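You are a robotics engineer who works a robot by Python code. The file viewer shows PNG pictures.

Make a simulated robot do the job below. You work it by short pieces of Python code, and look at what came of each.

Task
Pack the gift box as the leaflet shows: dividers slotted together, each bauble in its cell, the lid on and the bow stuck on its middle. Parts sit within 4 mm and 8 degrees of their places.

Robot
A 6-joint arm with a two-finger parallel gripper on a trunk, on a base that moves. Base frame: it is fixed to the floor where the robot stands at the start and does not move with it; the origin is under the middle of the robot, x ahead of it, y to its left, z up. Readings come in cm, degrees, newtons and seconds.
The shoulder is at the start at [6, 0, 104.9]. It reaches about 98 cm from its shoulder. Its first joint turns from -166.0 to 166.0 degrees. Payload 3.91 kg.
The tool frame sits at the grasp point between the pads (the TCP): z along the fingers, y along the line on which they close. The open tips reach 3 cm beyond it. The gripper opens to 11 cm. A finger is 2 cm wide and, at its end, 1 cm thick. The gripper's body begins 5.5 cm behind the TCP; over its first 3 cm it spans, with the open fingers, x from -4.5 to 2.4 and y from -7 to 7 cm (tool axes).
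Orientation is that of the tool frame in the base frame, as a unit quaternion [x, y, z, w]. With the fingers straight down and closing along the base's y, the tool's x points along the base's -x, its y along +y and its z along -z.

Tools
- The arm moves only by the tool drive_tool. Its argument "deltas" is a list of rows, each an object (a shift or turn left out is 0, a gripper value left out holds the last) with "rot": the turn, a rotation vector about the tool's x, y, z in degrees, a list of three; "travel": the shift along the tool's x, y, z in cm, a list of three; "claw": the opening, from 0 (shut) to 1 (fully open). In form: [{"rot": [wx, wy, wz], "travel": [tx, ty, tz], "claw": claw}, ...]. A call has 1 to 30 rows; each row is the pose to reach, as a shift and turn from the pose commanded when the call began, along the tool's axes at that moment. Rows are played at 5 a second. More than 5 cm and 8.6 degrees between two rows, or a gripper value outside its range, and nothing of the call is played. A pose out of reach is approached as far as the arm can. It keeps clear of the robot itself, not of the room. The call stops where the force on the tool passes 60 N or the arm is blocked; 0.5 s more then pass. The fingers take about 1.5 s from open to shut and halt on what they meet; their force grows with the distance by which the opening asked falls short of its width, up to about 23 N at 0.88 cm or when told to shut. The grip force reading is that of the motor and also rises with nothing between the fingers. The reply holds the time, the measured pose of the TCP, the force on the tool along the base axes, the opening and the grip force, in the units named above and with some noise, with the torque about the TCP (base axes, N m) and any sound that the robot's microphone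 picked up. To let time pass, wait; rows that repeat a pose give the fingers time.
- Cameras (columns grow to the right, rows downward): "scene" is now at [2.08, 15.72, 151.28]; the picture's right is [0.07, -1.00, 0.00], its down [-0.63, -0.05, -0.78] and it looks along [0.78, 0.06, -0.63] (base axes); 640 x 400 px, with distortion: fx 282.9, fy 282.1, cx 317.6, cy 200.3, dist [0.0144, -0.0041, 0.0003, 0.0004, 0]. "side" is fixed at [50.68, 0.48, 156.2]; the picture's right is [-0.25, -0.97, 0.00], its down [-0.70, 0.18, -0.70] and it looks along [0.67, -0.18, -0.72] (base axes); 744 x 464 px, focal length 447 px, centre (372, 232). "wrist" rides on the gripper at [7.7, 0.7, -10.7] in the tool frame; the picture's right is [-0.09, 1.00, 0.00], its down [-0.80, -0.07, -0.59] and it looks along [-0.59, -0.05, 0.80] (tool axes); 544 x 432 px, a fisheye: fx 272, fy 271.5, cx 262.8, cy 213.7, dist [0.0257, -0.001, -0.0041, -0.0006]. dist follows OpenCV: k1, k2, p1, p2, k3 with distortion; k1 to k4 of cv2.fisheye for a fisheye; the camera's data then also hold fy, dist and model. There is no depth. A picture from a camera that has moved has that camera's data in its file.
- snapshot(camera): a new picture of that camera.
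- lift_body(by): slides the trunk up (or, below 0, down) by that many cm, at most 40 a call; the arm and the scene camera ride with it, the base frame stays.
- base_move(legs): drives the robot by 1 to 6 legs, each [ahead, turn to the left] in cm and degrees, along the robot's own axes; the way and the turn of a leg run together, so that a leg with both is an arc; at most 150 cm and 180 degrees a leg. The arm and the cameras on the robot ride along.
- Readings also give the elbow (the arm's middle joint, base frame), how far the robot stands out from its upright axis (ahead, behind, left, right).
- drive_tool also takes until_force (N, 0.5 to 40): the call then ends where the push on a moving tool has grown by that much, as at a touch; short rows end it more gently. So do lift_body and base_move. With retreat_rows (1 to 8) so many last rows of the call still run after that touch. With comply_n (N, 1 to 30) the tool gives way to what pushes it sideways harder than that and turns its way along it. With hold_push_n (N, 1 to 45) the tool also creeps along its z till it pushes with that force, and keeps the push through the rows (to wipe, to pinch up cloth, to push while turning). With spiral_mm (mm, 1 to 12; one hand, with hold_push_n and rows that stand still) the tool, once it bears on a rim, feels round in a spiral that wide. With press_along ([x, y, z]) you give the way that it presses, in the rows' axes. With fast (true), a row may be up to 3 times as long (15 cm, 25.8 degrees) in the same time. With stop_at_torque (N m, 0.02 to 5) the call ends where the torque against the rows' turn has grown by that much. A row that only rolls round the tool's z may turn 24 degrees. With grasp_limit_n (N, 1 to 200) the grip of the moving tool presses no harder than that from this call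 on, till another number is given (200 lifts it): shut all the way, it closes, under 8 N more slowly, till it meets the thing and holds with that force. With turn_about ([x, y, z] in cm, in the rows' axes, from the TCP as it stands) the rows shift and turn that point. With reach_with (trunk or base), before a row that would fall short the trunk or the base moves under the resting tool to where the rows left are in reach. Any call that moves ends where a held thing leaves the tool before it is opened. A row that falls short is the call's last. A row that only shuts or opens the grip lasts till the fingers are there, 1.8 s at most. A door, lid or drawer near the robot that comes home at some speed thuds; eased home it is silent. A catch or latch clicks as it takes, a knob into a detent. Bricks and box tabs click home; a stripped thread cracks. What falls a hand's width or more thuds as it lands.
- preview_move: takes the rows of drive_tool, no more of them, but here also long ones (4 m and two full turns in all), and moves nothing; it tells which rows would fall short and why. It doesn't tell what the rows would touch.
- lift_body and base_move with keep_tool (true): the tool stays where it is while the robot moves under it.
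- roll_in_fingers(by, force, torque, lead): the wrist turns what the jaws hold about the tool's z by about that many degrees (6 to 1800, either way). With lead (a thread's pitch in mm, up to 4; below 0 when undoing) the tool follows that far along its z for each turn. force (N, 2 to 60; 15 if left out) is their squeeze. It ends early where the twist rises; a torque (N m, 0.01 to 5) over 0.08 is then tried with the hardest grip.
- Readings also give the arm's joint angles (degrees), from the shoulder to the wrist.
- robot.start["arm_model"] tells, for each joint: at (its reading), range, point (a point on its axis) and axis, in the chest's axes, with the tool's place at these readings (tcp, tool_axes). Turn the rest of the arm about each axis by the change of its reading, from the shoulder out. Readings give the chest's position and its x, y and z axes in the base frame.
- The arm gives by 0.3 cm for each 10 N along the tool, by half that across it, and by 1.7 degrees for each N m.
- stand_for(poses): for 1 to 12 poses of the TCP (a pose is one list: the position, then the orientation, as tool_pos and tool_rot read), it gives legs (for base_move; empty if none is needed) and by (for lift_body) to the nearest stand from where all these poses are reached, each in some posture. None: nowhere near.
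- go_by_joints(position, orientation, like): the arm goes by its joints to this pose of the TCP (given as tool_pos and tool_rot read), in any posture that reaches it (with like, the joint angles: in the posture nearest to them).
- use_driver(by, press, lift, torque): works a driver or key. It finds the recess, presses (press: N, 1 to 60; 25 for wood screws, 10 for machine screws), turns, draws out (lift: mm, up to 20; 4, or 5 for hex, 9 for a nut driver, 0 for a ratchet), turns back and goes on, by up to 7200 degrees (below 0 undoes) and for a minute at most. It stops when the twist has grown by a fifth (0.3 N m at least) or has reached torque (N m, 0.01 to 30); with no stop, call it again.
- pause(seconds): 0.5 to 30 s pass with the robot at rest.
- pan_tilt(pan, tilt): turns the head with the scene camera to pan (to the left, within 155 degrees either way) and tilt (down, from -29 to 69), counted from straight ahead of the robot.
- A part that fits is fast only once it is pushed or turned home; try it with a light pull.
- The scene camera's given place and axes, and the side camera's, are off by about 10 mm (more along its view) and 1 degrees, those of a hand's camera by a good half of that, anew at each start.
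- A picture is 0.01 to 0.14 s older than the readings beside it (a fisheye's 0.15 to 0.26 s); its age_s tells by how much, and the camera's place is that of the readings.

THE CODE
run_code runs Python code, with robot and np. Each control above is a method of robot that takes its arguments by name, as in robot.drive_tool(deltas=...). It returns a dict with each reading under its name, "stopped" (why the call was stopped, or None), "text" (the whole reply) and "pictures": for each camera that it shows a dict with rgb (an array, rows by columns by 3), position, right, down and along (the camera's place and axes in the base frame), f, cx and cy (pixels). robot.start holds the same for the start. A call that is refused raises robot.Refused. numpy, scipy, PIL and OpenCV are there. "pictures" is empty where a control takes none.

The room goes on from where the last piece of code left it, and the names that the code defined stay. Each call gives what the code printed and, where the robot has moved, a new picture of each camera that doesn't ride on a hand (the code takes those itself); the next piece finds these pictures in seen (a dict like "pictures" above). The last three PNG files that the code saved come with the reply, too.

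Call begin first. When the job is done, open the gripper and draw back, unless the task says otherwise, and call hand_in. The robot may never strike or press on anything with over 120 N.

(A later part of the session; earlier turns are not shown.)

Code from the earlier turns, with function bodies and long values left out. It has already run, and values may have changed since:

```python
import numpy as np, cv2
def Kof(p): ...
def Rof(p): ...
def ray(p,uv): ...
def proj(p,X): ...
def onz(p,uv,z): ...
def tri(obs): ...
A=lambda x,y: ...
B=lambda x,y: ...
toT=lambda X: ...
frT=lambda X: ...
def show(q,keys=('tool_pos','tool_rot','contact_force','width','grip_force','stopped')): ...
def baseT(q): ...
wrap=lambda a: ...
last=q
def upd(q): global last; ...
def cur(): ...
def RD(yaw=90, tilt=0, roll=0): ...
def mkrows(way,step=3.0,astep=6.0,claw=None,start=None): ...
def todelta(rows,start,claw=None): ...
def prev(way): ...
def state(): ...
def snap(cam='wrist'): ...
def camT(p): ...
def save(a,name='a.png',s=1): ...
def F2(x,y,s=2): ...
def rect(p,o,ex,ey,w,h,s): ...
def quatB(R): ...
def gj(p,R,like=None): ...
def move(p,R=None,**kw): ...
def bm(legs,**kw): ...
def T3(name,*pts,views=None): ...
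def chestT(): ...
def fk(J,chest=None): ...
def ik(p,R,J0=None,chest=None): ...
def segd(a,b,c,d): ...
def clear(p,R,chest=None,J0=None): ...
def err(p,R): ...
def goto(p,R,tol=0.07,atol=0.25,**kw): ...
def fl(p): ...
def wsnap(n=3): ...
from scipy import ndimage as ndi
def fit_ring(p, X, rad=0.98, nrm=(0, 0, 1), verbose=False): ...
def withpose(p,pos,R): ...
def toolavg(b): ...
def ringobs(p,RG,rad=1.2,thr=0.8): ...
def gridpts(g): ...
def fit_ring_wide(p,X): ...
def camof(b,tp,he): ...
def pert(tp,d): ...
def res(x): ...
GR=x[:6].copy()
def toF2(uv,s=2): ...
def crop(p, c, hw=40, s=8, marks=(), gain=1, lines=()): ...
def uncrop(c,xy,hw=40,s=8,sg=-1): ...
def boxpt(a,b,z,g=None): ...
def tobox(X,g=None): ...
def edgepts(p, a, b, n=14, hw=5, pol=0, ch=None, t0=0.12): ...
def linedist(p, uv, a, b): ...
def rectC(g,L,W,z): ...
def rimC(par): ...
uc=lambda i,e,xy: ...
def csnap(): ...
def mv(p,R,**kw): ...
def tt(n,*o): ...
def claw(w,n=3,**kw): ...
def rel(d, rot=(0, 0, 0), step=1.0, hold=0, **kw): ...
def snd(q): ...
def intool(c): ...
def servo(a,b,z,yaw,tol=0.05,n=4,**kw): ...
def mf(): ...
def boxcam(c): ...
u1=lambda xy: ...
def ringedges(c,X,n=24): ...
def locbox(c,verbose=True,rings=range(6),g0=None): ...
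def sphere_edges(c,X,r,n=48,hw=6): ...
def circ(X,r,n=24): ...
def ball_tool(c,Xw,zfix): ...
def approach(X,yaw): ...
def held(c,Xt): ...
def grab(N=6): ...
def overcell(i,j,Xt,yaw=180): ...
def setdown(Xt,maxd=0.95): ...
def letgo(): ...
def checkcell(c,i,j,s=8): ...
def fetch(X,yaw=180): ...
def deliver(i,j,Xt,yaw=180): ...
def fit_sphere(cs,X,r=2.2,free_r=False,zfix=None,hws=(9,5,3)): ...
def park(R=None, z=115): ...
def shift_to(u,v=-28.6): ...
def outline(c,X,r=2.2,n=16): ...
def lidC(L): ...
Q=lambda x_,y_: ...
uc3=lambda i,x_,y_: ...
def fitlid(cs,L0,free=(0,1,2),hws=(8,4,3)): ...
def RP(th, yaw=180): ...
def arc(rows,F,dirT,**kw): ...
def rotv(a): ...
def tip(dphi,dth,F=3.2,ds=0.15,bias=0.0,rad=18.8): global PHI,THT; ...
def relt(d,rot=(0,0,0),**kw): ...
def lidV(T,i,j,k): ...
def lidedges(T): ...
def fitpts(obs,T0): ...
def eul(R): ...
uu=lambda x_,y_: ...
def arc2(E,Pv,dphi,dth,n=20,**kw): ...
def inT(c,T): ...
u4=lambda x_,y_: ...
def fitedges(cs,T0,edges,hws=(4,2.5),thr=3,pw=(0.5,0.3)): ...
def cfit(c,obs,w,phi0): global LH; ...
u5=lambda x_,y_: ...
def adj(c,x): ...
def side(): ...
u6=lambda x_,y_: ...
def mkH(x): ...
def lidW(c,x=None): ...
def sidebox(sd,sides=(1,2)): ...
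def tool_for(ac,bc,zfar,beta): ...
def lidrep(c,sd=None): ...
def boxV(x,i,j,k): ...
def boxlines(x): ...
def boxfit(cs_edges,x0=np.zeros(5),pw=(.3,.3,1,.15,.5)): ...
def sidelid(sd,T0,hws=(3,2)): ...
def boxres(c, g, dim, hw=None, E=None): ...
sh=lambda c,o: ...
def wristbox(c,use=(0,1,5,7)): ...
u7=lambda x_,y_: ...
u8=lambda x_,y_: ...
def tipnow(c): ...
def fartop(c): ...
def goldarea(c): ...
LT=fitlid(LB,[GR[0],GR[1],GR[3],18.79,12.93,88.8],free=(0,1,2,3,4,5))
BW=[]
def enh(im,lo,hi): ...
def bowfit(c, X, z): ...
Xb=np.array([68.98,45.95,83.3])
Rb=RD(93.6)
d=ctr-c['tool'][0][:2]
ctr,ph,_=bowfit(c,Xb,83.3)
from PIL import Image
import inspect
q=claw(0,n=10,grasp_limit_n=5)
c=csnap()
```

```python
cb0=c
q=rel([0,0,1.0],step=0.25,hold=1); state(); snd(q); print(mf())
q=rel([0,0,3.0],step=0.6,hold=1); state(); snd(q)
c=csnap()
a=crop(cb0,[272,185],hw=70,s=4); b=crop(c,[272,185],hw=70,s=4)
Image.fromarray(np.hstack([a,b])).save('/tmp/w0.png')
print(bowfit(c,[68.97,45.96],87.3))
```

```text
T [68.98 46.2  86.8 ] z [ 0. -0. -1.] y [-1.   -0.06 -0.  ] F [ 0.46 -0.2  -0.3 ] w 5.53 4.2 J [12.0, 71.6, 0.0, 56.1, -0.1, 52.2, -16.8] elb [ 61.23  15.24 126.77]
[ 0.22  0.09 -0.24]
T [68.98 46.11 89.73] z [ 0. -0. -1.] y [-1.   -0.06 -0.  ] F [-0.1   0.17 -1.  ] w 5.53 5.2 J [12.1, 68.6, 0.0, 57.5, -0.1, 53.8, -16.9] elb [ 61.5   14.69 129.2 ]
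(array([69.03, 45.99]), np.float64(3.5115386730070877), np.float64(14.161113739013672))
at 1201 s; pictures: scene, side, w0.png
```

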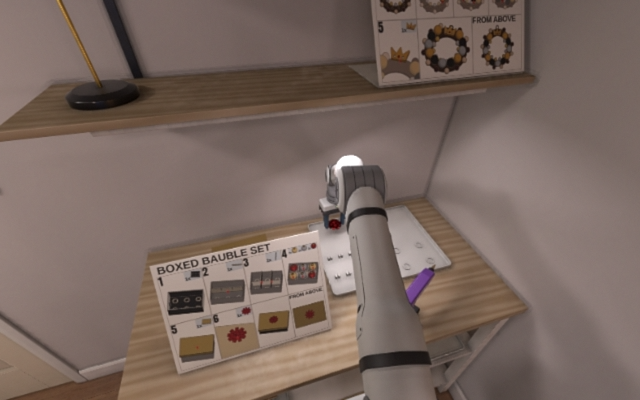

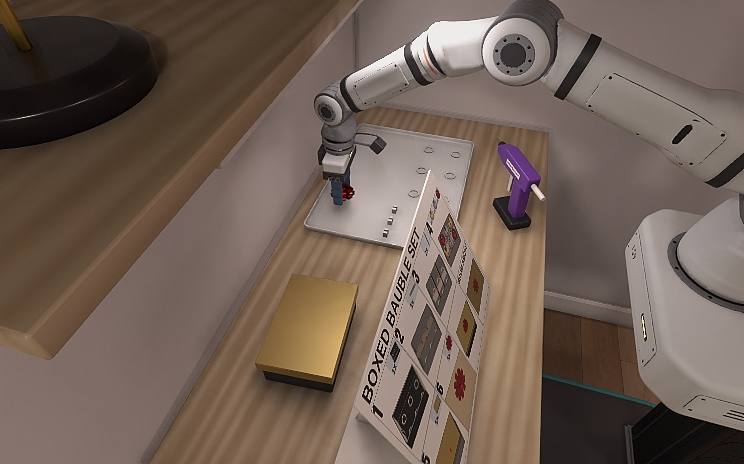

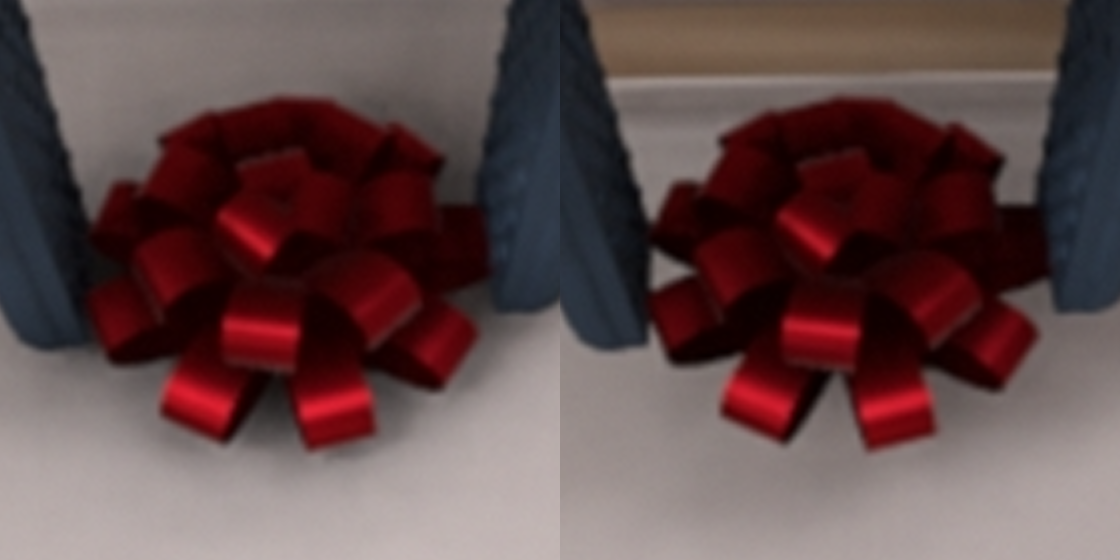

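```python
import os,glob
print(sorted(glob.glob('/tmp/*.png'),key=os.path.getmtime))
G=dict(globals())
for k,v in G.items():
    if isinstance(v,dict) and 'rgb' in v: print(k,v['rgb'].shape,np.round(v['position'],1),np.round(v['along'],2))
    elif isinstance(v,(list,tuple)) and len(v) and isinstance(v[0],dict) and 'rgb' in v[0]: print(k,len(v),[np.round(x['position'],0).tolist() for x in v if isinstance(x,dict)][:6])
s=robot.snapshot(camera='scene')['pictures']['scene']['rgb']
Image.fromarray(s[290:385,160:345]).resize((185*6,95*6),Image.LANCZOS).save('/tmp/l.png')
```

```text
['/tmp/w0.png']
sc0 (400, 640, 3) [  2.1  15.7 151.3] [ 0.78  0.06 -0.63]
sd0 (464, 744, 3) [ 50.7   0.5 156.2] [ 0.67 -0.18 -0.72]
look0 4 [[-2.0, 8.0, 150.0], [-11.0, 6.0, 150.0], [-16.0, 20.0, 150.0], [-4.0, 24.0, 150.0]]
s1 (400, 640, 3) [  2.7  12.2 154.7] [ 0.91 -0.24 -0.34]
c (432, 544, 3) [ 69.3  38.1 100.1] [ 0.01  0.59 -0.8 ]
L0 (432, 544, 3) [ 36.2  -7.6 109.6] [ 0.05  0.98 -0.2 ]
sT (400, 640, 3) [ 30.  -51.3 151.4] [ 0.08  0.78 -0.62]
sdT (464, 744, 3) [ -4.7  18.4 156.2] [ 0.67  0.18 -0.72]
sc0T (400, 640, 3) [-54.4   7.3 151.3] [ 0.64  0.44 -0.63]
Ls 7 [[29.0, 4.0, 110.0], [40.0, 3.0, 110.0], [50.0, 4.0, 110.0], [45.0, -2.0, 100.0], [44.0, -2.0, 100.0], [44.0, -2.0, 100.0]]
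h (432, 544, 3) [  8.    0.2 -10.3] [-0.59 -0.05  0.8 ]
S 3 [[72.0, 28.0, 110.0], [85.0, 28.0, 110.0], [100.0, 26.0, 111.0]]
Bx 12 [[35.0, 36.0, 110.0], [35.0, 37.0, 105.0], [30.0, 37.0, 108.0], [28.0, 42.0, 108.0], [30.0, 42.0, 104.0], [40.0, 36.0, 108.0]]
sc (400, 640, 3) [ 62.2 -27.1 164. ] [ 0.19  0.74 -0.64]
BxC 12 [[36.0, 36.0, 109.0], [36.0, 37.0, 104.0], [30.0, 36.0, 107.0], [28.0, 41.0, 107.0], [30.0, 41.0, 104.0], [40.0, 36.0, 107.0]]
ct (432, 544, 3) [  8.    0.2 -10.3] [-0.59 -0.05  0.8 ]
D 5 [[64.0, 32.0, 107.0], [66.0, 26.0, 105.0], [72.0, 27.0, 105.0], [80.0, 34.0, 106.0], [74.0, 38.0, 106.0]]
c0 (432, 544, 3) [95.1 22.2 96.3] [-0.38  0.45 -0.8 ]
c1 (432, 544, 3) [ 98.3  23.4 100.5] [-0.77  0.6  -0.22]
HL (432, 544, 3) [ 63.5  21.7 104.8] [ 0.05  0.59 -0.81]
DL 2 [[42.0, 41.0, 105.0], [34.0, 37.0, 106.0]]
b0 (432, 544, 3) [ 41.9  40.6 105.2] [-0.59  0.   -0.81]
b1 (432, 544, 3) [ 33.9  37.1 106.3] [ 0.   0.6 -0.8]
HS (432, 544, 3) [ 71.5  23.6 105.9] [ 0.05  0.59 -0.81]
cc (432, 544, 3) [ 36.9  34.2 105.5] [ 0.01  0.59 -0.81]
bc (432, 544, 3) [ 33.9  35.8 106.3] [ 0.01  0.6  -0.8 ]
G1 3 [[63.0, 40.0, 104.0], [72.0, 46.0, 104.0], [60.0, 39.0, 103.0]]
c2 (432, 544, 3) [99.5 23.3 99.8] [-0.73  0.6  -0.33]
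CK 3 [[34.0, 36.0, 107.0], [39.0, 40.0, 107.0], [29.0, 40.0, 107.0]]
LV 5 [[70.0, 34.0, 106.0], [83.0, 29.0, 108.0], [92.0, 31.0, 107.0], [94.0, 26.0, 103.0], [73.0, 30.0, 107.0]]
LW 4 [[80.0, 33.0, 102.0], [70.0, 28.0, 102.0], [68.0, 28.0, 102.0], [96.0, 29.0, 107.0]]
sA (464, 744, 3) [ -4.7  18.4 156.2] [ 0.67  0.18 -0.72]
sB (464, 744, 3) [ -4.7  18.4 156.2] [ 0.67  0.18 -0.72]
c3 (432, 544, 3) [100.   23.4  99.1] [-0.68  0.6  -0.42]
c4 (432, 544, 3) [100.7  23.5  97.9] [-0.68  0.6  -0.42]
c5 (432, 544, 3) [100.7  23.5  97.9] [-0.68  0.6  -0.42]
c6 (432, 544, 3) [100.7  23.4  99.9] [-0.68  0.6  -0.42]
c7 (432, 544, 3) [100.6  23.4  99.9] [-0.68  0.6  -0.42]
c8 (432, 544, 3) [ 80.5  35.3 100.6] [-0.81  0.54 -0.24]
sd (464, 744, 3) [ -4.5  18.4 156.2] [ 0.66  0.18 -0.72]
S0 (464, 744, 3) [ -4.7  18.4 156.2] [ 0.67  0.18 -0.72]
Sc (464, 744, 3) [ -4.5  18.4 156.2] [ 0.66  0.18 -0.72]
SC (464, 744, 3) [ -4.5  18.4 156.2] [ 0.66  0.18 -0.72]
c9 (432, 544, 3) [57.1 32.9 92.8] [-0.83  0.55 -0.11]
c_ (464, 744, 3) [ -4.5  18.4 156.2] [ 0.66  0.18 -0.72]
c10 (432, 544, 3) [57.5 32.9 92.4] [-0.82  0.56 -0.11]
c11 (432, 544, 3) [57.4 33.  92.3] [-0.82  0.56 -0.1 ]
cw (432, 544, 3) [57.4 32.7 92.5] [-0.82  0.56 -0.11]
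sd2 (464, 744, 3) [ -4.4  18.4 156.1] [ 0.66  0.18 -0.72]
c12 (432, 544, 3) [57.5 32.9 92.8] [-0.82  0.56 -0.11]
c13 (432, 544, 3) [57.4 32.7 92.5] [-0.82  0.56 -0.11]
LB 4 [[34.0, 36.0, 109.0], [39.0, 40.0, 108.0], [39.0, 35.0, 111.0], [29.0, 40.0, 108.0]]
BW 4 [[70.0, 46.0, 101.0], [77.0, 46.0, 101.0], [69.0, 38.0, 101.0], [66.0, 43.0, 101.0]]
cb0 (432, 544, 3) [69.2 38.  96.1] [ 0.01  0.59 -0.8 ]
at 1201 s; pictures: l.png
```

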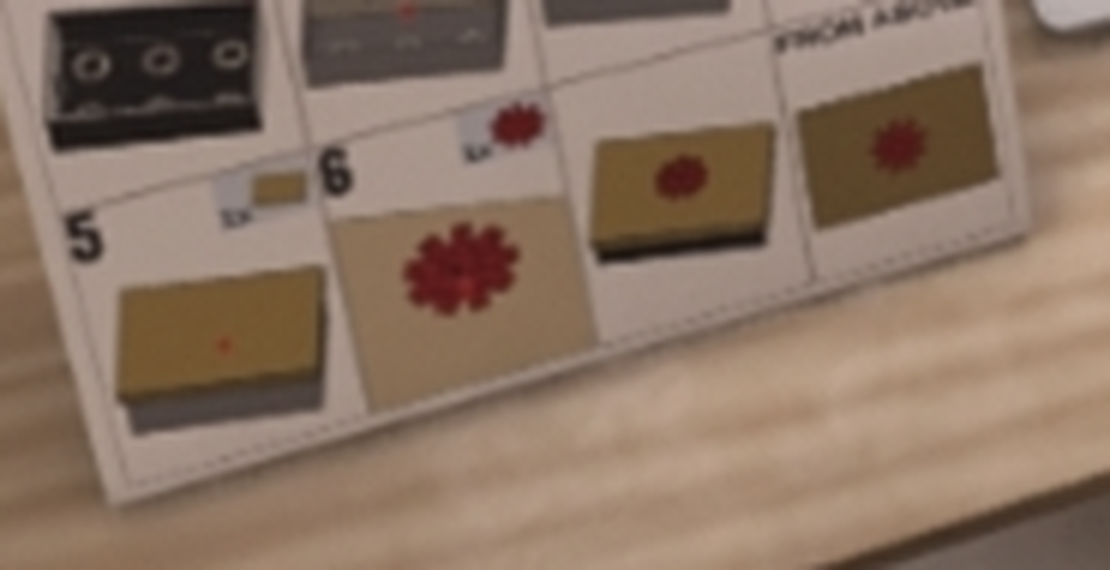

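```python
path=[([68.9,45,99],RD(93.6)),([62,43,99],RD(140)),([54,42,99],RD(187.7)),([44,41,99],RD(187.7)),([33.75,40.06,99],RD(187.7)),([33.75,40.06,92.2],RD(187.7))]
for p,R in path: print(p,clear(np.array(p),R))
```

```text
[68.9 45.  99. ] J [ 12.  58.   0.  63.   0.  59. -17.] err 0.0 leaf: fore 22.4 hand 23.3 elbow [ 61.  12. 135.] wrist [ 69.  45. 120.]
[68.9, 45, 99] None
[62 43 99] J [  7.  54.   0.  73.   0.  53. -58.] err 0.0 leaf: fore 20.1 hand 18.4 elbow [ 57.  11. 139.] wrist [ 62.  43. 120.]
[62, 43, 99] None
[54 42 99] J [ -0.  51.   0.  78.   0.  51. -99.] err 0.0 leaf: fore 19.0 hand 16.4 elbow [ 53.  11. 140.] wrist [ 54.  42. 120.]
[54, 42, 99] None
[44 41 99] J [ -9.  51.   0.  79.  -0.  50. -90.] err 0.0 leaf: fore 18.5 hand 15.4 elbow [ 48.  10. 140.] wrist [ 44.  41. 120.]
[44, 41, 99] None
[33.75 40.06 99.  ] J [-18.  52.   0.  75.  -0.  52. -81.] err 0.0 leaf: fore 17.8 hand 14.5 elbow [ 43.  10. 139.] wrist [ 34.  40. 120.]
[33.75, 40.06, 99] None
[33.75 40.06 92.2 ] J [-18.  59.   0.  75.  -0.  47. -81.] err 0.0 leaf: fore 13.3 hand 14.5 elbow [ 42.  12. 135.] wrist [ 34.  40. 113.]
[33.75, 40.06, 92.2] None
at 1201 s; pictures: none, as the robot has not moved
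```

```python
q=mv([68.9,45,98],RD(93.6),step=1.5); state()
q=mv([54,42,98],RD(187.7),via=[([62,43,98],RD(140))],step=1.5); state()
q=mv([35,40.2,98],RD(187.7),step=1.5); state(); snd(q)
c=csnap(); HB=c
Image.fromarray(c['rgb'][::-1,::-1]).resize((1088,864),Image.LANCZOS).save('/tmp/w0.png')
p,R=c['tool']; print(p, bowfit(c,p[:2],p[2]-2.47))
L1=fitlid([c],LT)
```

```text
T [68.91 45.23 97.99] z [ 0.  0. -1.] y [-1.   -0.07 -0.  ] F [ 0.53  0.08 -0.1 ] w 5.53 5.4 J [12.2, 59.6, 0.0, 62.3, -0.1, 58.1, -17.4] elb [ 61.06  12.61 135.22]
T [53.9  42.19 98.04] z [ 0. -0. -1.] y [ 0.13 -0.99  0.  ] F [ 0.61  0.35 -0.6 ] w 5.53 4.9 J [-0.1, 52.4, 0.0, 77.3, 0.0, 50.3, -98.8] elb [ 53.46  11.47 139.21]
T [35.18 40.13 98.06] z [-0.01  0.   -1.  ] y [ 0.14 -0.99 -0.  ] F [-0.67  0.77  0.9 ] w 5.53 5.0 J [-16.7, 52.7, 0.0, 76.6, 0.5, 50.4, -82.8] elb [ 43.7   10.01 139.27]
[35.29 40.09 98.07] (array([35.35, 40.09]), np.float64(17.762867076772544), np.float64(7.552314281463623))
lid [33.92 40.13  4.17 18.79 12.84 88.85] 0.07 36
at 1210 s; pictures: scene, side, w0.png
```

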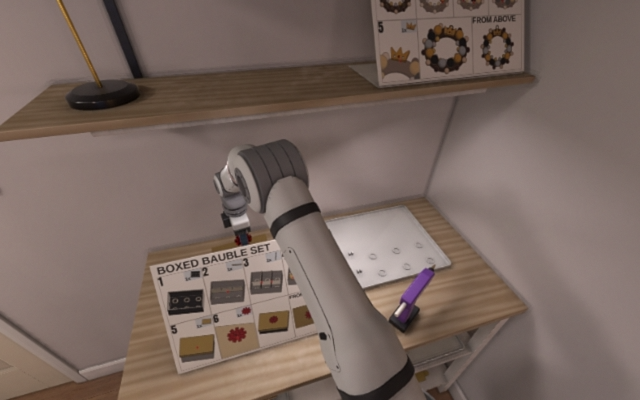

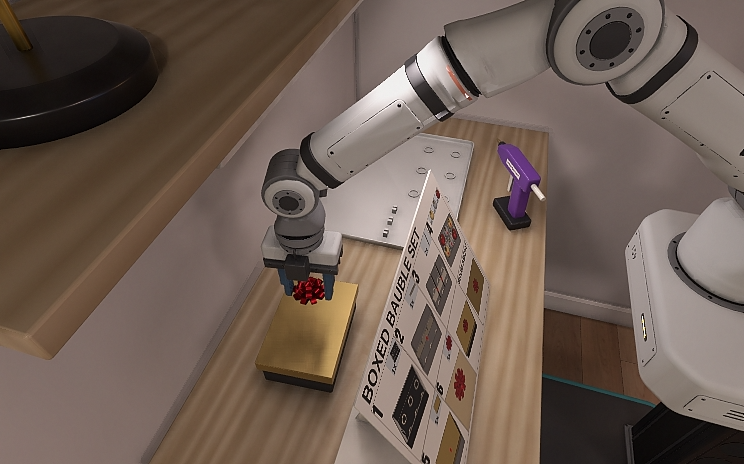

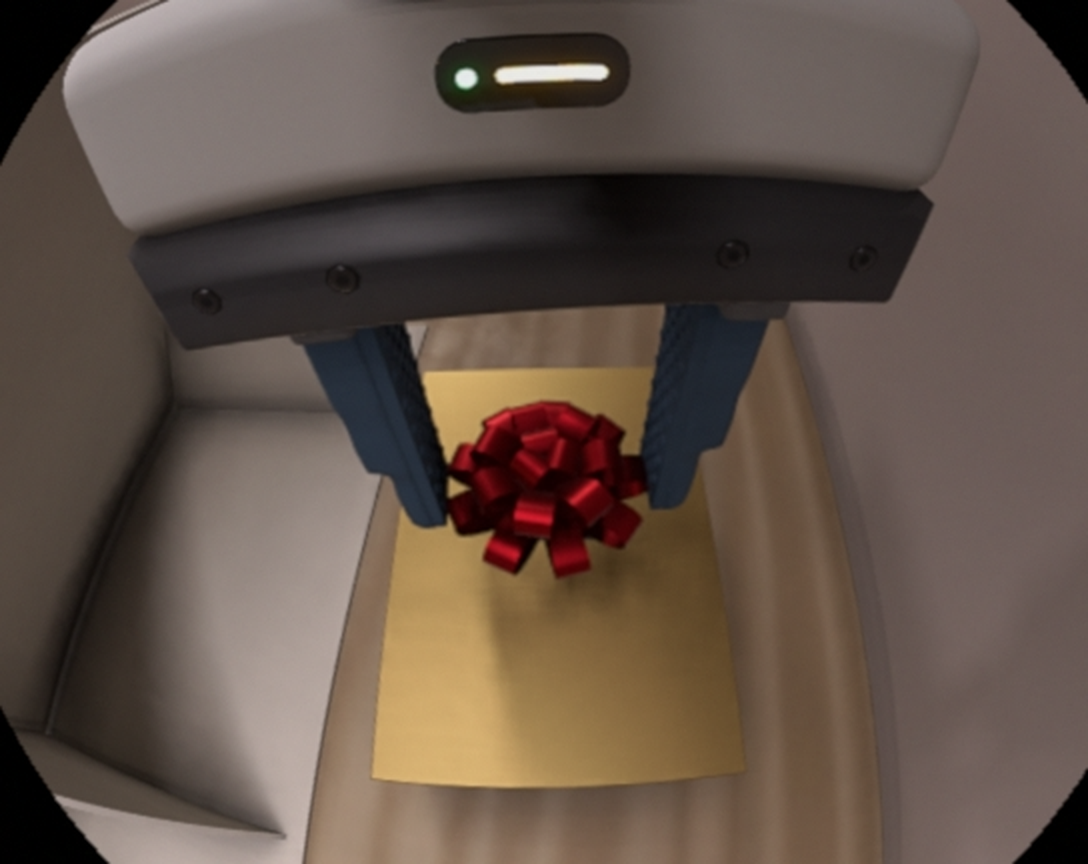

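```python
q=mv([33.8,40.08,92.85],RD(187.7),step=0.8); state()
def meas(n=3,zb=None):
    out=[]
    for i in range(n):
        c=csnap(); p,R=c['tool']
        L=fitlid([c],LT); b=bowfit(c,p[:2],p[2]-2.47 if zb is None else zb)
        out.append(np.r_[b[0]-L[:2],b[1]-L[2]]); print(p.round(2),b[0].round(2),round(b[1],1),out[-1].round(2))
    return c,np.mean(out,0),L
c,d,L=meas()
print(d)
C=lidC(L)
im=crop(c,[272,200],hw=[170,130],s=3,lines=[(C[k],C[(k+1)%4]) for k in range(4)])
Image.fromarray(im).save('/tmp/w0.png')
```

```text
T [33.77 39.89 92.98] z [-0.  0. -1.] y [ 0.14 -0.99 -0.  ] F [-0.07 -0.27  0.3 ] w 5.53 4.1 J [-18.0, 57.7, 0.0, 75.5, 0.0, 46.8, -81.1] elb [ 42.35  11.48 136.02]
lid [33.79 40.23  4.28 18.79 12.84 88.85] 0.08 23
[33.79 39.92 93.02] [33.88 39.92] 17.6 [ 0.09 -0.32 13.28]
lid [33.78 40.22  4.26 18.79 12.84 88.85] 0.05 23
[33.79 39.92 93.03] [33.88 39.91] 17.6 [ 0.1  -0.31 13.32]
lid [33.79 40.22  4.25 18.79 12.84 88.85] 0.05 23
[33.79 39.91 93.03] [33.88 39.91] 17.6 [ 0.1  -0.31 13.33]
[ 0.09 -0.31 13.31]
at 1213 s; pictures: scene, side, w0.png
```

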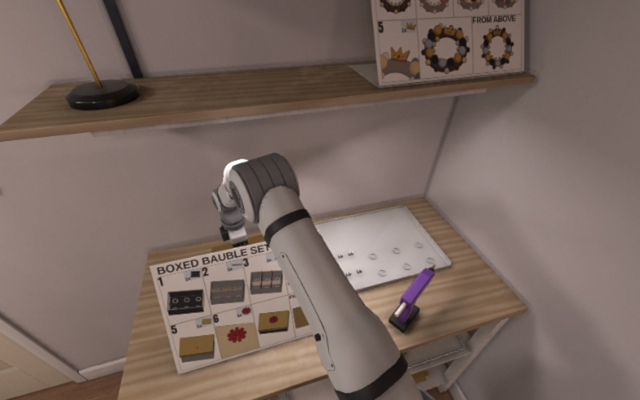

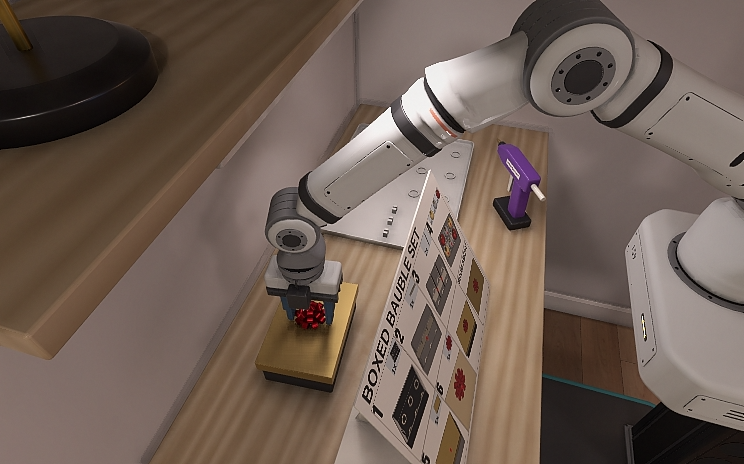

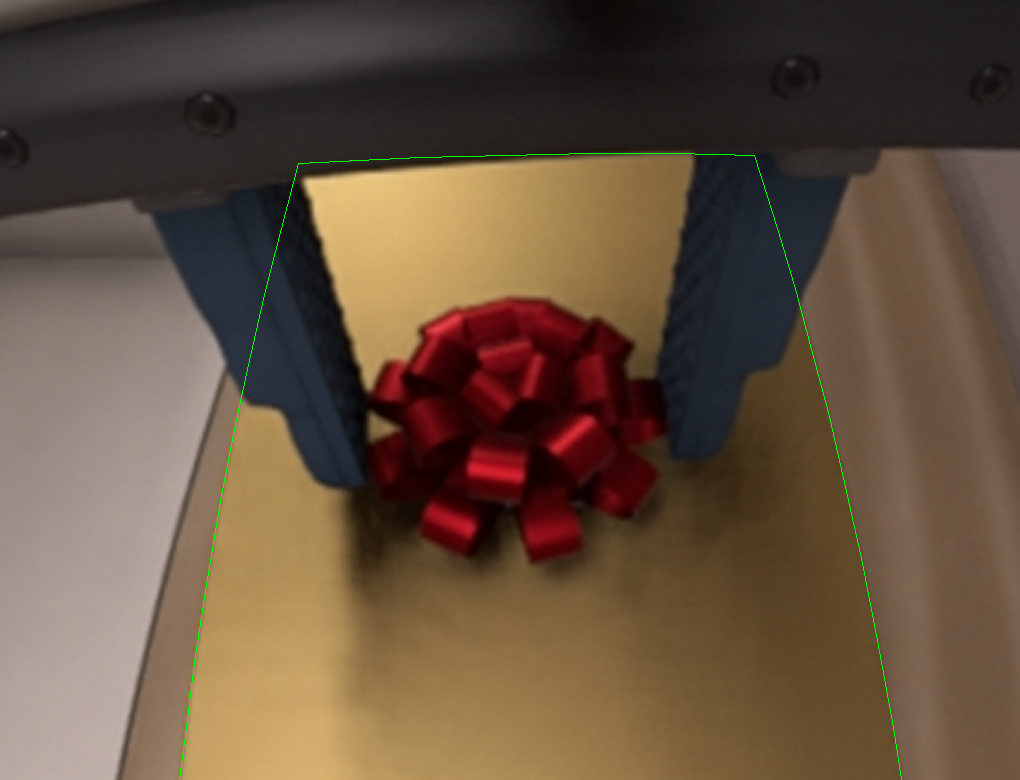

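```python
rel([-0.06,0.3,-0.35],step=0.2,hold=2); state()
c,d,L=meas(2); print(d)
C=lidC(L)
im=crop(c,[272,215],hw=[200,210],s=2.4,lines=[(C[k],C[(k+1)%4]) for k in range(4)])
Image.fromarray(im).save('/tmp/w0.png')
```

```text
T [33.75 40.37 92.59] z [-0.  0. -1.] y [ 0.14 -0.99 -0.  ] F [ 0.17  0.1  -0.2 ] w 5.53 5.1 J [-17.9, 58.5, 0.0, 74.4, 0.0, 47.1, -81.3] elb [ 42.09  11.92 135.5 ]
lid [33.74 40.24  4.27 18.79 12.84 88.85] 0.07 23
[33.74 40.31 92.61] [33.83 40.3 ] 17.6 [ 0.09  0.06 13.3 ]
lid [33.74 40.24  4.27 18.79 12.84 88.85] 0.05 23
[33.74 40.31 92.61] [33.83 40.31] 17.5 [ 0.09  0.07 13.24]
[ 0.09  0.06 13.27]
at 1216 s; pictures: scene, side, w0.png
```

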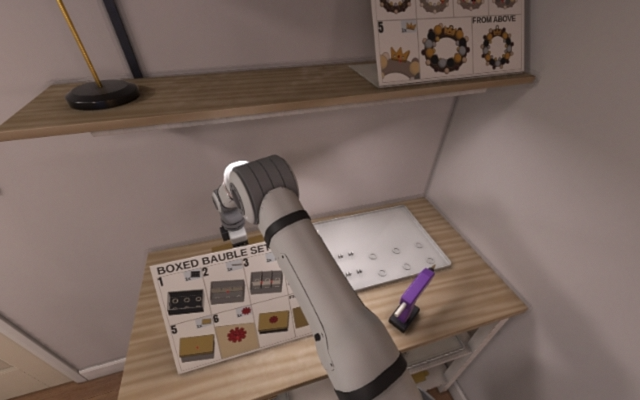

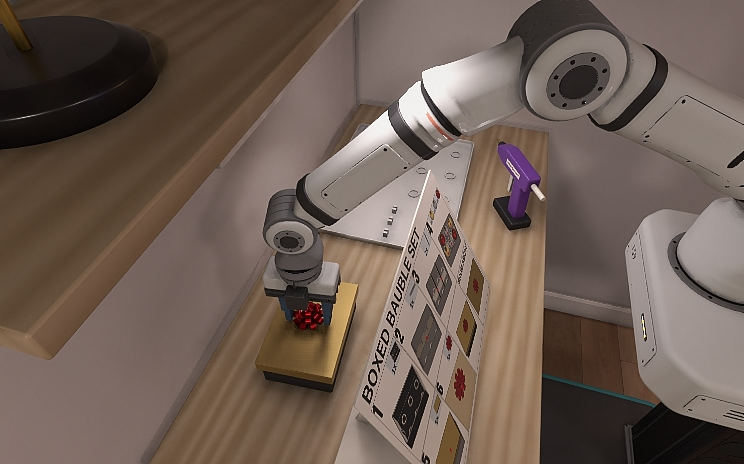

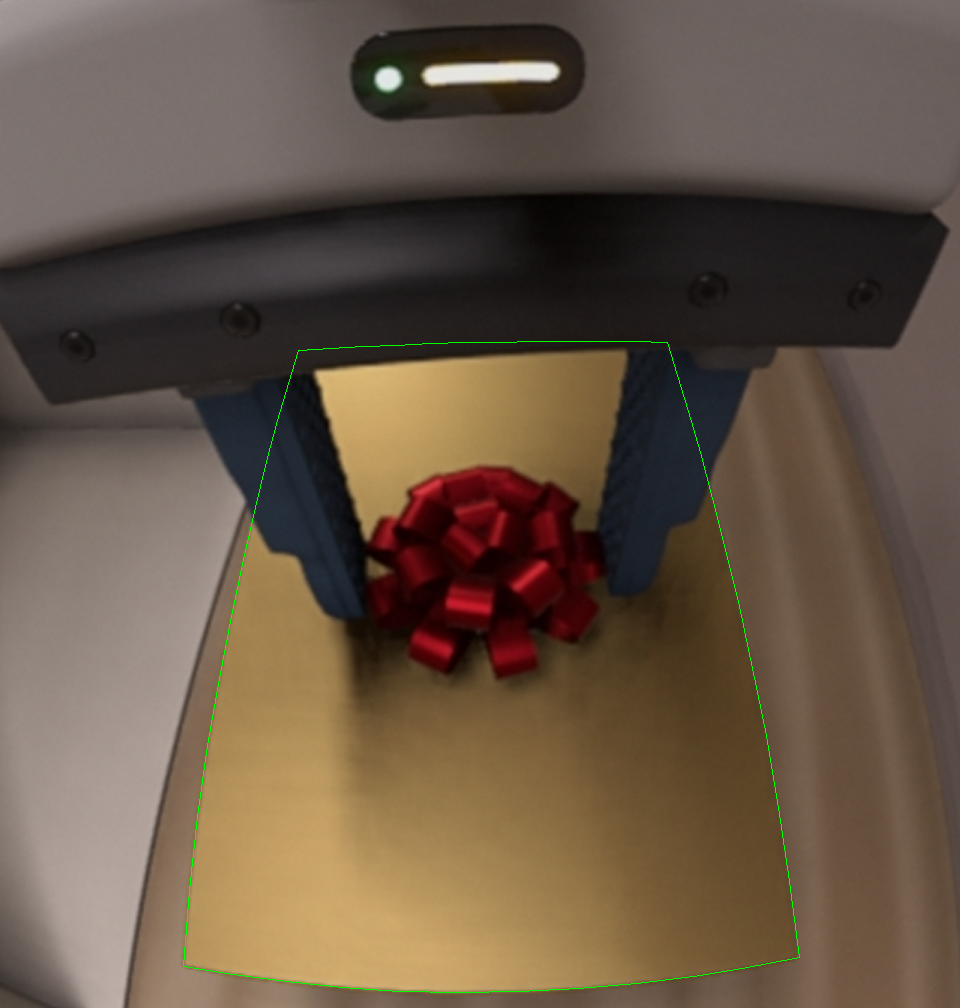

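```python
claw(0,n=3,grasp_limit_n=8); state()
f0=mf(); print(f0)
R=cur()[1]; dxy=R.T@np.array([-0.06,0,0])
q=upd(robot.drive_tool(deltas=[{'travel':[float(dxy[0]),float(dxy[1]),0.05*i]} for i in range(1,14)],until_force=2.0)); print(q['stopped']); snd(q); state()
print(mf())
c,d,L=meas(1)
q=upd(robot.drive_tool(deltas=[{'travel':[0,0,0]}]*20,hold_push_n=5)); print(q['text']); state()
print(mf())
c,d,L=meas(2); print(d)
Image.fromarray(crop(c,[272,185],hw=90,s=5)).save('/tmp/w0.png')
```

```text
T [33.73 40.4  92.55] z [-0.  0. -1.] y [ 0.14 -0.99 -0.  ] F [0.11 1.22 0.6 ] w 5.5 6.7 J [-17.9, 58.6, 0.0, 74.3, 0.0, 47.1, -81.3] elb [ 42.47  11.84 135.66]
[ 0.22  0.4  -0.21]
stopped in row 8: the force on the tool changed by as much as was asked; the commanded pose now lies on the row's line, as far along as the tool got
T [33.69 40.32 92.3 ] z [-0.  0. -1.] y [ 0.14 -0.99 -0.  ] F [-0.24  0.21  0.7 ] w 5.5 7.1 J [-18.1, 58.9, 0.0, 74.2, 0.0, 46.9, -81.1] elb [ 42.26  11.99 135.22]
[-0.19 -0.1   0.37]
lid [33.83 40.19  4.24 18.79 12.84 88.85] 0.08 23
[33.68 40.28 92.25] [33.76 40.27] 17.6 [-0.06  0.08 13.39]
clock: 1225.0
tool_pos: [94.94, 0.29, 92.29]
tool_rot: [0.981, -0.192, 0.0, -0.001]
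contact_force: [-0.5, -0.8, 7.7]
mean force: [-0.37, -0.79, 4.75]
ft_torque: [-0.07, -0.02, -0.01]
width: 5.5
grip_force: 6.5
joint angles: [-18.1, 59.1, 0.0, 74.0, 0.0, 46.9, -81.1]
elbow: [88.11, -28.43, 135.0]
joints allow a turn about the tool's z of: [250.0, -90.0]
trunk travel left (down, up): [-60.4, 0.6]
robot x, y, heading: [76.78, -68.86, 58.5]
stands out: [74.5, 26.0, 26.3, 26.3]
chest position: [76.7, -68.99, 117.76]
chest axes: [[0.5201, 0.8541, 0.0004], [-0.8541, 0.5201, 0.0001], [-0.0001, -0.0004, 1.0]]
head pan, tilt: [-14.9, 40.0]
stops so far: 1
T [33.68 40.34 92.29] z [-0.  0. -1.] y [ 0.14 -0.99 -0.  ] F [-0.03 -0.94  7.7 ] w 5.5 6.5 J [-18.1, 59.1, 0.0, 74.0, 0.0, 46.9, -81.1] elb [ 42.13  12.05 135.  ]
[ 0.07 -0.96  6.57]
lid [33.82 40.21  4.24 18.79 12.84 88.85] 0.09 23
[33.67 40.3  92.25] [33.75 40.29] 17.6 [-0.06  0.08 13.41]
lid [33.82 40.21  4.25 18.79 12.84 88.85] 0.08 23
[33.67 40.31 92.25] [33.75 40.3 ] 17.6 [-0.06  0.08 13.4 ]
[-0.06  0.08 13.4 ]
at 1227 s; pictures: scene, side, w0.png
```

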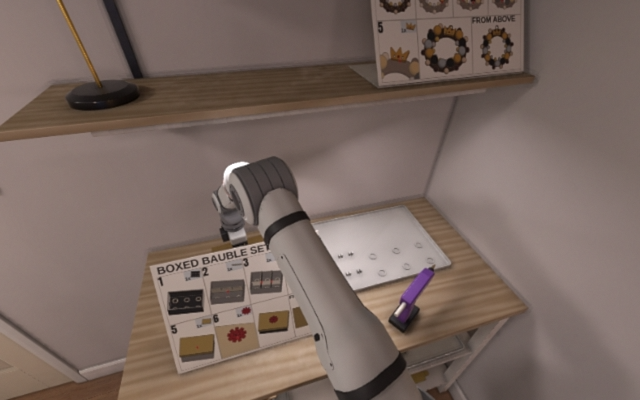

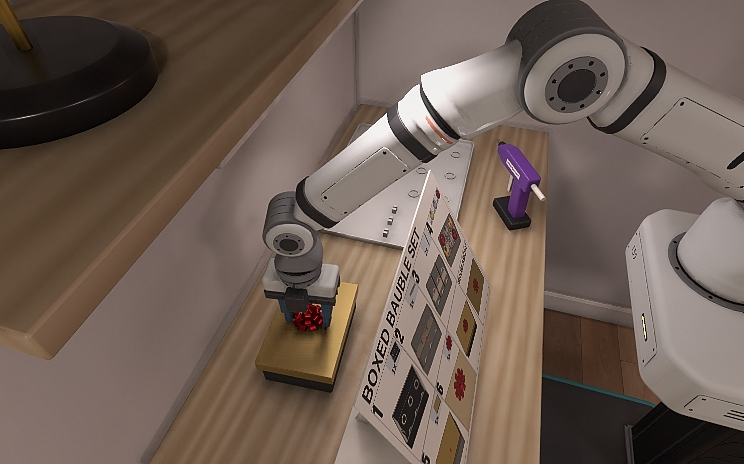

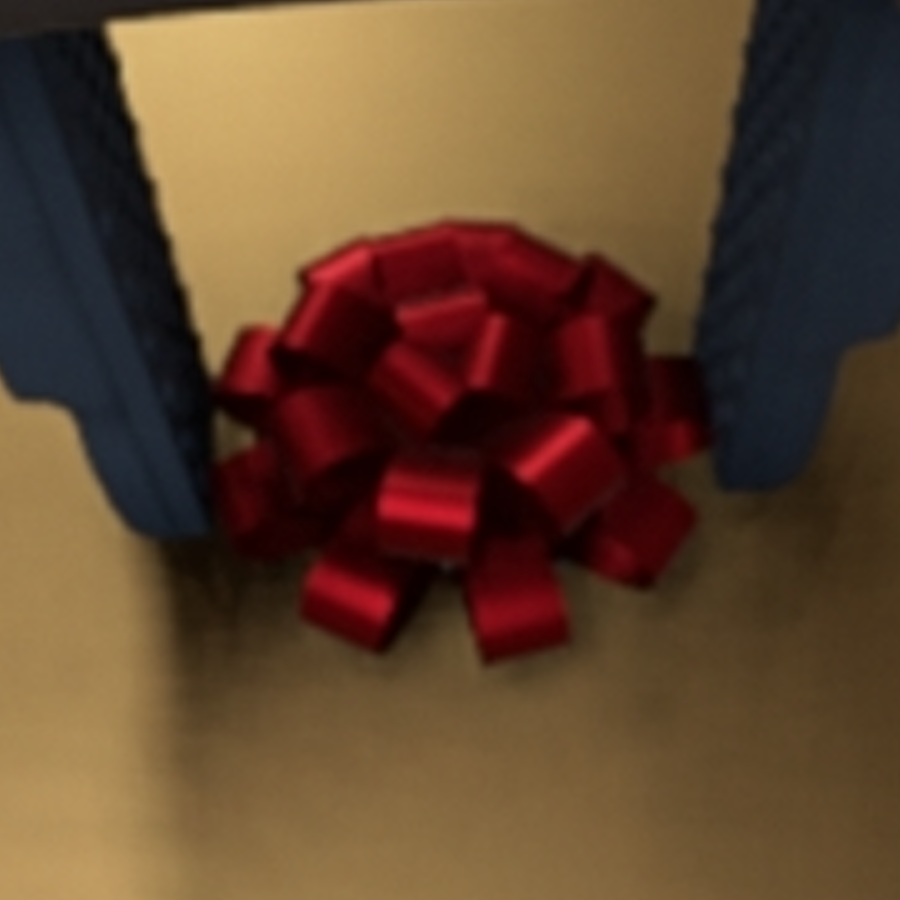

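```python
def avgside(n=4):
    ss=[side() for i in range(n)]; s=dict(ss[0]); s['rgb']=np.mean([x['rgb'] for x in ss],0).astype(np.uint8); return s
sP=avgside(); cP=csnap()
for i in range(7):
    q=rel([0,0,0.08],hold=1); snd(q)
    f=mf(); c=csnap(); print(i,c['tool'][0].round(2),f.round(2),last['width'])
    if f[2]<-2.5: break
sQ=avgside(); cQ=csnap()
a=crop(sP,[308,335],hw=65,s=4);b=crop(sQ,[308,335],hw=65,s=4)
Image.fromarray(np.hstack([a,b])).save('/tmp/s0.png')
a=crop(cP,[272,130],hw=[140,125],s=2);b=crop(cQ,[272,130],hw=[140,125],s=2)
Image.fromarray(np.hstack([a,b])).save('/tmp/w0.png')
fitlid([cQ],LT,free=(0,1,2,5))
fitlid([cP],LT,free=(0,1,2,5))
```

```text
0 [33.67 40.32 92.25] [ 0.07 -0.95  4.63] 5.5
1 [33.66 40.32 92.25] [-0.12 -0.55  2.49] 5.5
2 [33.66 40.33 92.25] [ 0.08 -0.51  0.7 ] 5.5
3 [33.67 40.48 92.29] [-0.36 -0.68  1.11] 5.5
4 [33.74 40.39 92.38] [-0.09 -0.13 -0.86] 5.5
5 [33.67 40.41 92.51] [ 0.22  0.08 -0.29] 5.5
6 [33.66 40.41 92.51] [ 0.27  0.04 -0.56] 5.5
lid [33.35 41.84  4.26 18.79 12.84 92.23] 0.06 20
Traceback (most recent call last):
  File "code111", line 14, in <module>
    fitlid([cP],LT,free=(0,1,2,5))
    ~~~~~~^^^^^^^^^^^^^^^^^^^^^^^^
  File "code64", line 21, in fitlid
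    s=least_squares(f,L[free],loss='cauchy',f_scale=0.5);L[free]=s.x
  File "code64", line 20, in f
    M=L.copy();M[free]=x;C=lidC(M);return np.concatenate([linedist(p,e,C[k]+dz,C[(k+1)%4]+dz) for p,k,e,dz in E])
                                          ~~~~~~~~~~~~~~^^^^^^^^^^^^^^^^^^^^^^^^^^^^^^^^^^^^^^^^^^^^^^^^^^^^^^^^^
ValueError: need at least one array to concatenate
at 1242 s; pictures: scene, side, s0.png, w0.png
```

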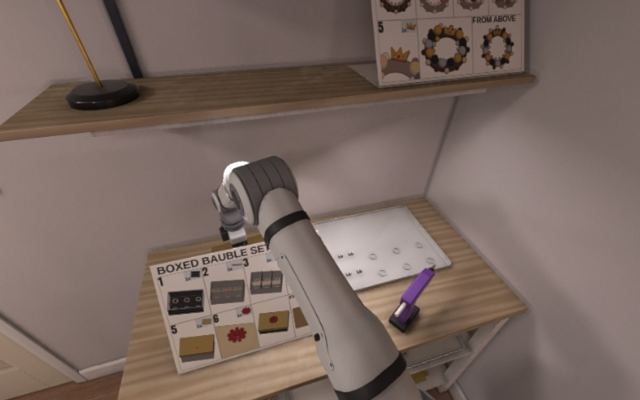

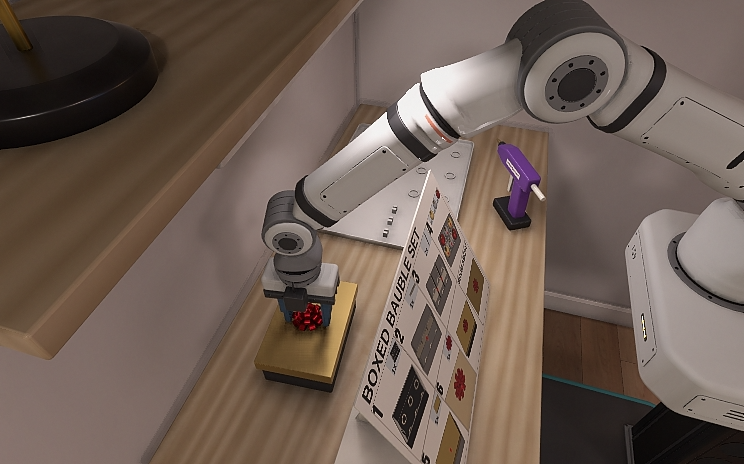

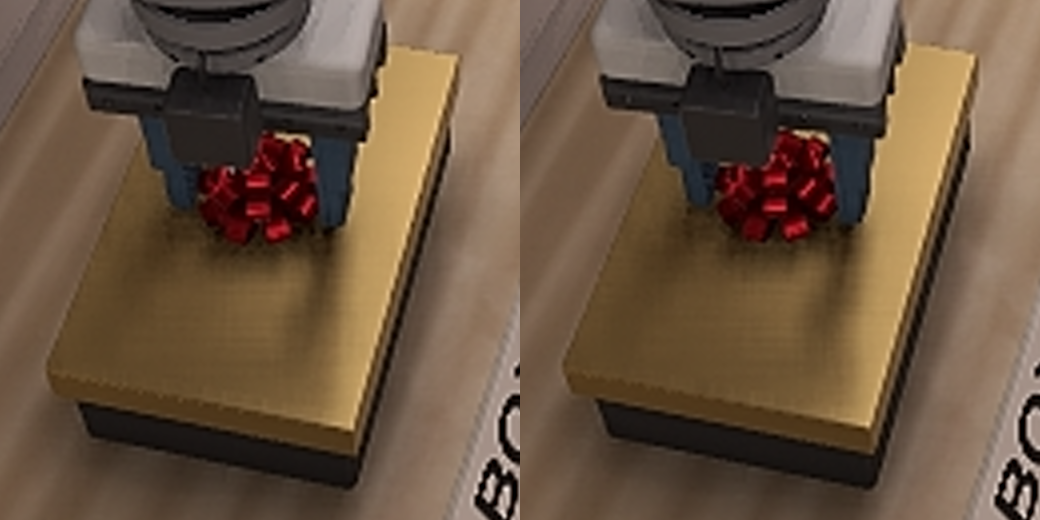

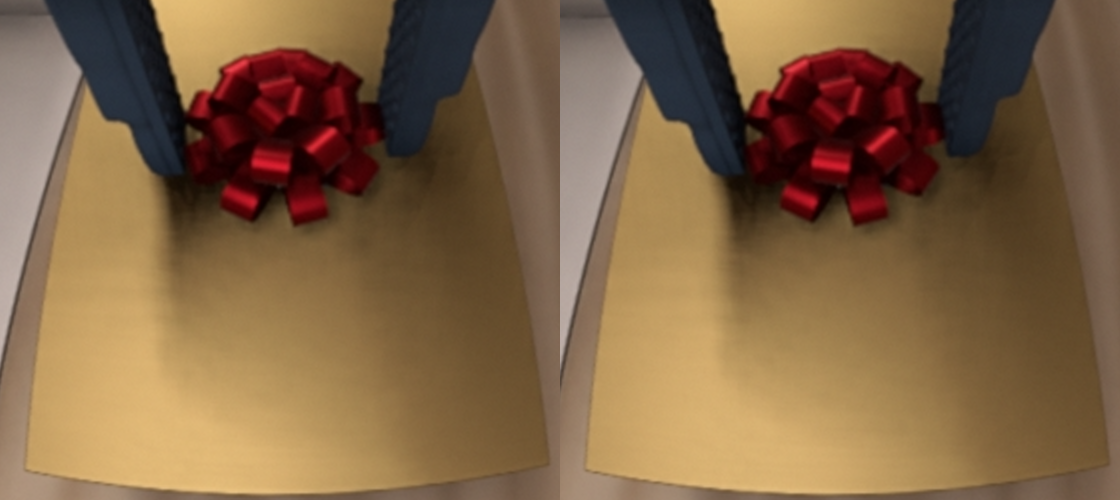

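```python
import linecache
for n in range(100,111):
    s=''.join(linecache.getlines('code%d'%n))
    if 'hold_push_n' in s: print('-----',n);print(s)
print(GR)
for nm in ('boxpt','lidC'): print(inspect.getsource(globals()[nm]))
a=crop(sP,[308,335],hw=65,s=6).astype(float);b=crop(sQ,[308,335],hw=65,s=6).astype(float)
b*=a.mean()/b.mean()
Image.fromarray(np.clip(128+4*(b-a),0,255).astype(np.uint8)).save('/tmp/s0.png')
```

```text
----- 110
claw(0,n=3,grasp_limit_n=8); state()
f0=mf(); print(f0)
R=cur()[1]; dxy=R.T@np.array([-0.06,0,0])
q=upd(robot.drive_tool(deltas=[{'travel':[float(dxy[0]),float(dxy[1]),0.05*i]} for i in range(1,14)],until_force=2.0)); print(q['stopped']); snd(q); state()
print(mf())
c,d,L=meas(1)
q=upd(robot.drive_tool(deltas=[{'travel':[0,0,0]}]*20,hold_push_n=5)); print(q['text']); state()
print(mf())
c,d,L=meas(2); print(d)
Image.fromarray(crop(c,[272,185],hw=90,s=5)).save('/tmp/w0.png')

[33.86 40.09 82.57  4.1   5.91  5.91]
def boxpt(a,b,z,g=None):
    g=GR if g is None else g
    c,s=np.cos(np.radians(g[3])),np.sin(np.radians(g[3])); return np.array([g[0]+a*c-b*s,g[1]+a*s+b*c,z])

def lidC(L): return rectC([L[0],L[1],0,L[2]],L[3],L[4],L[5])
at 1242 s; pictures: s0.png
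```

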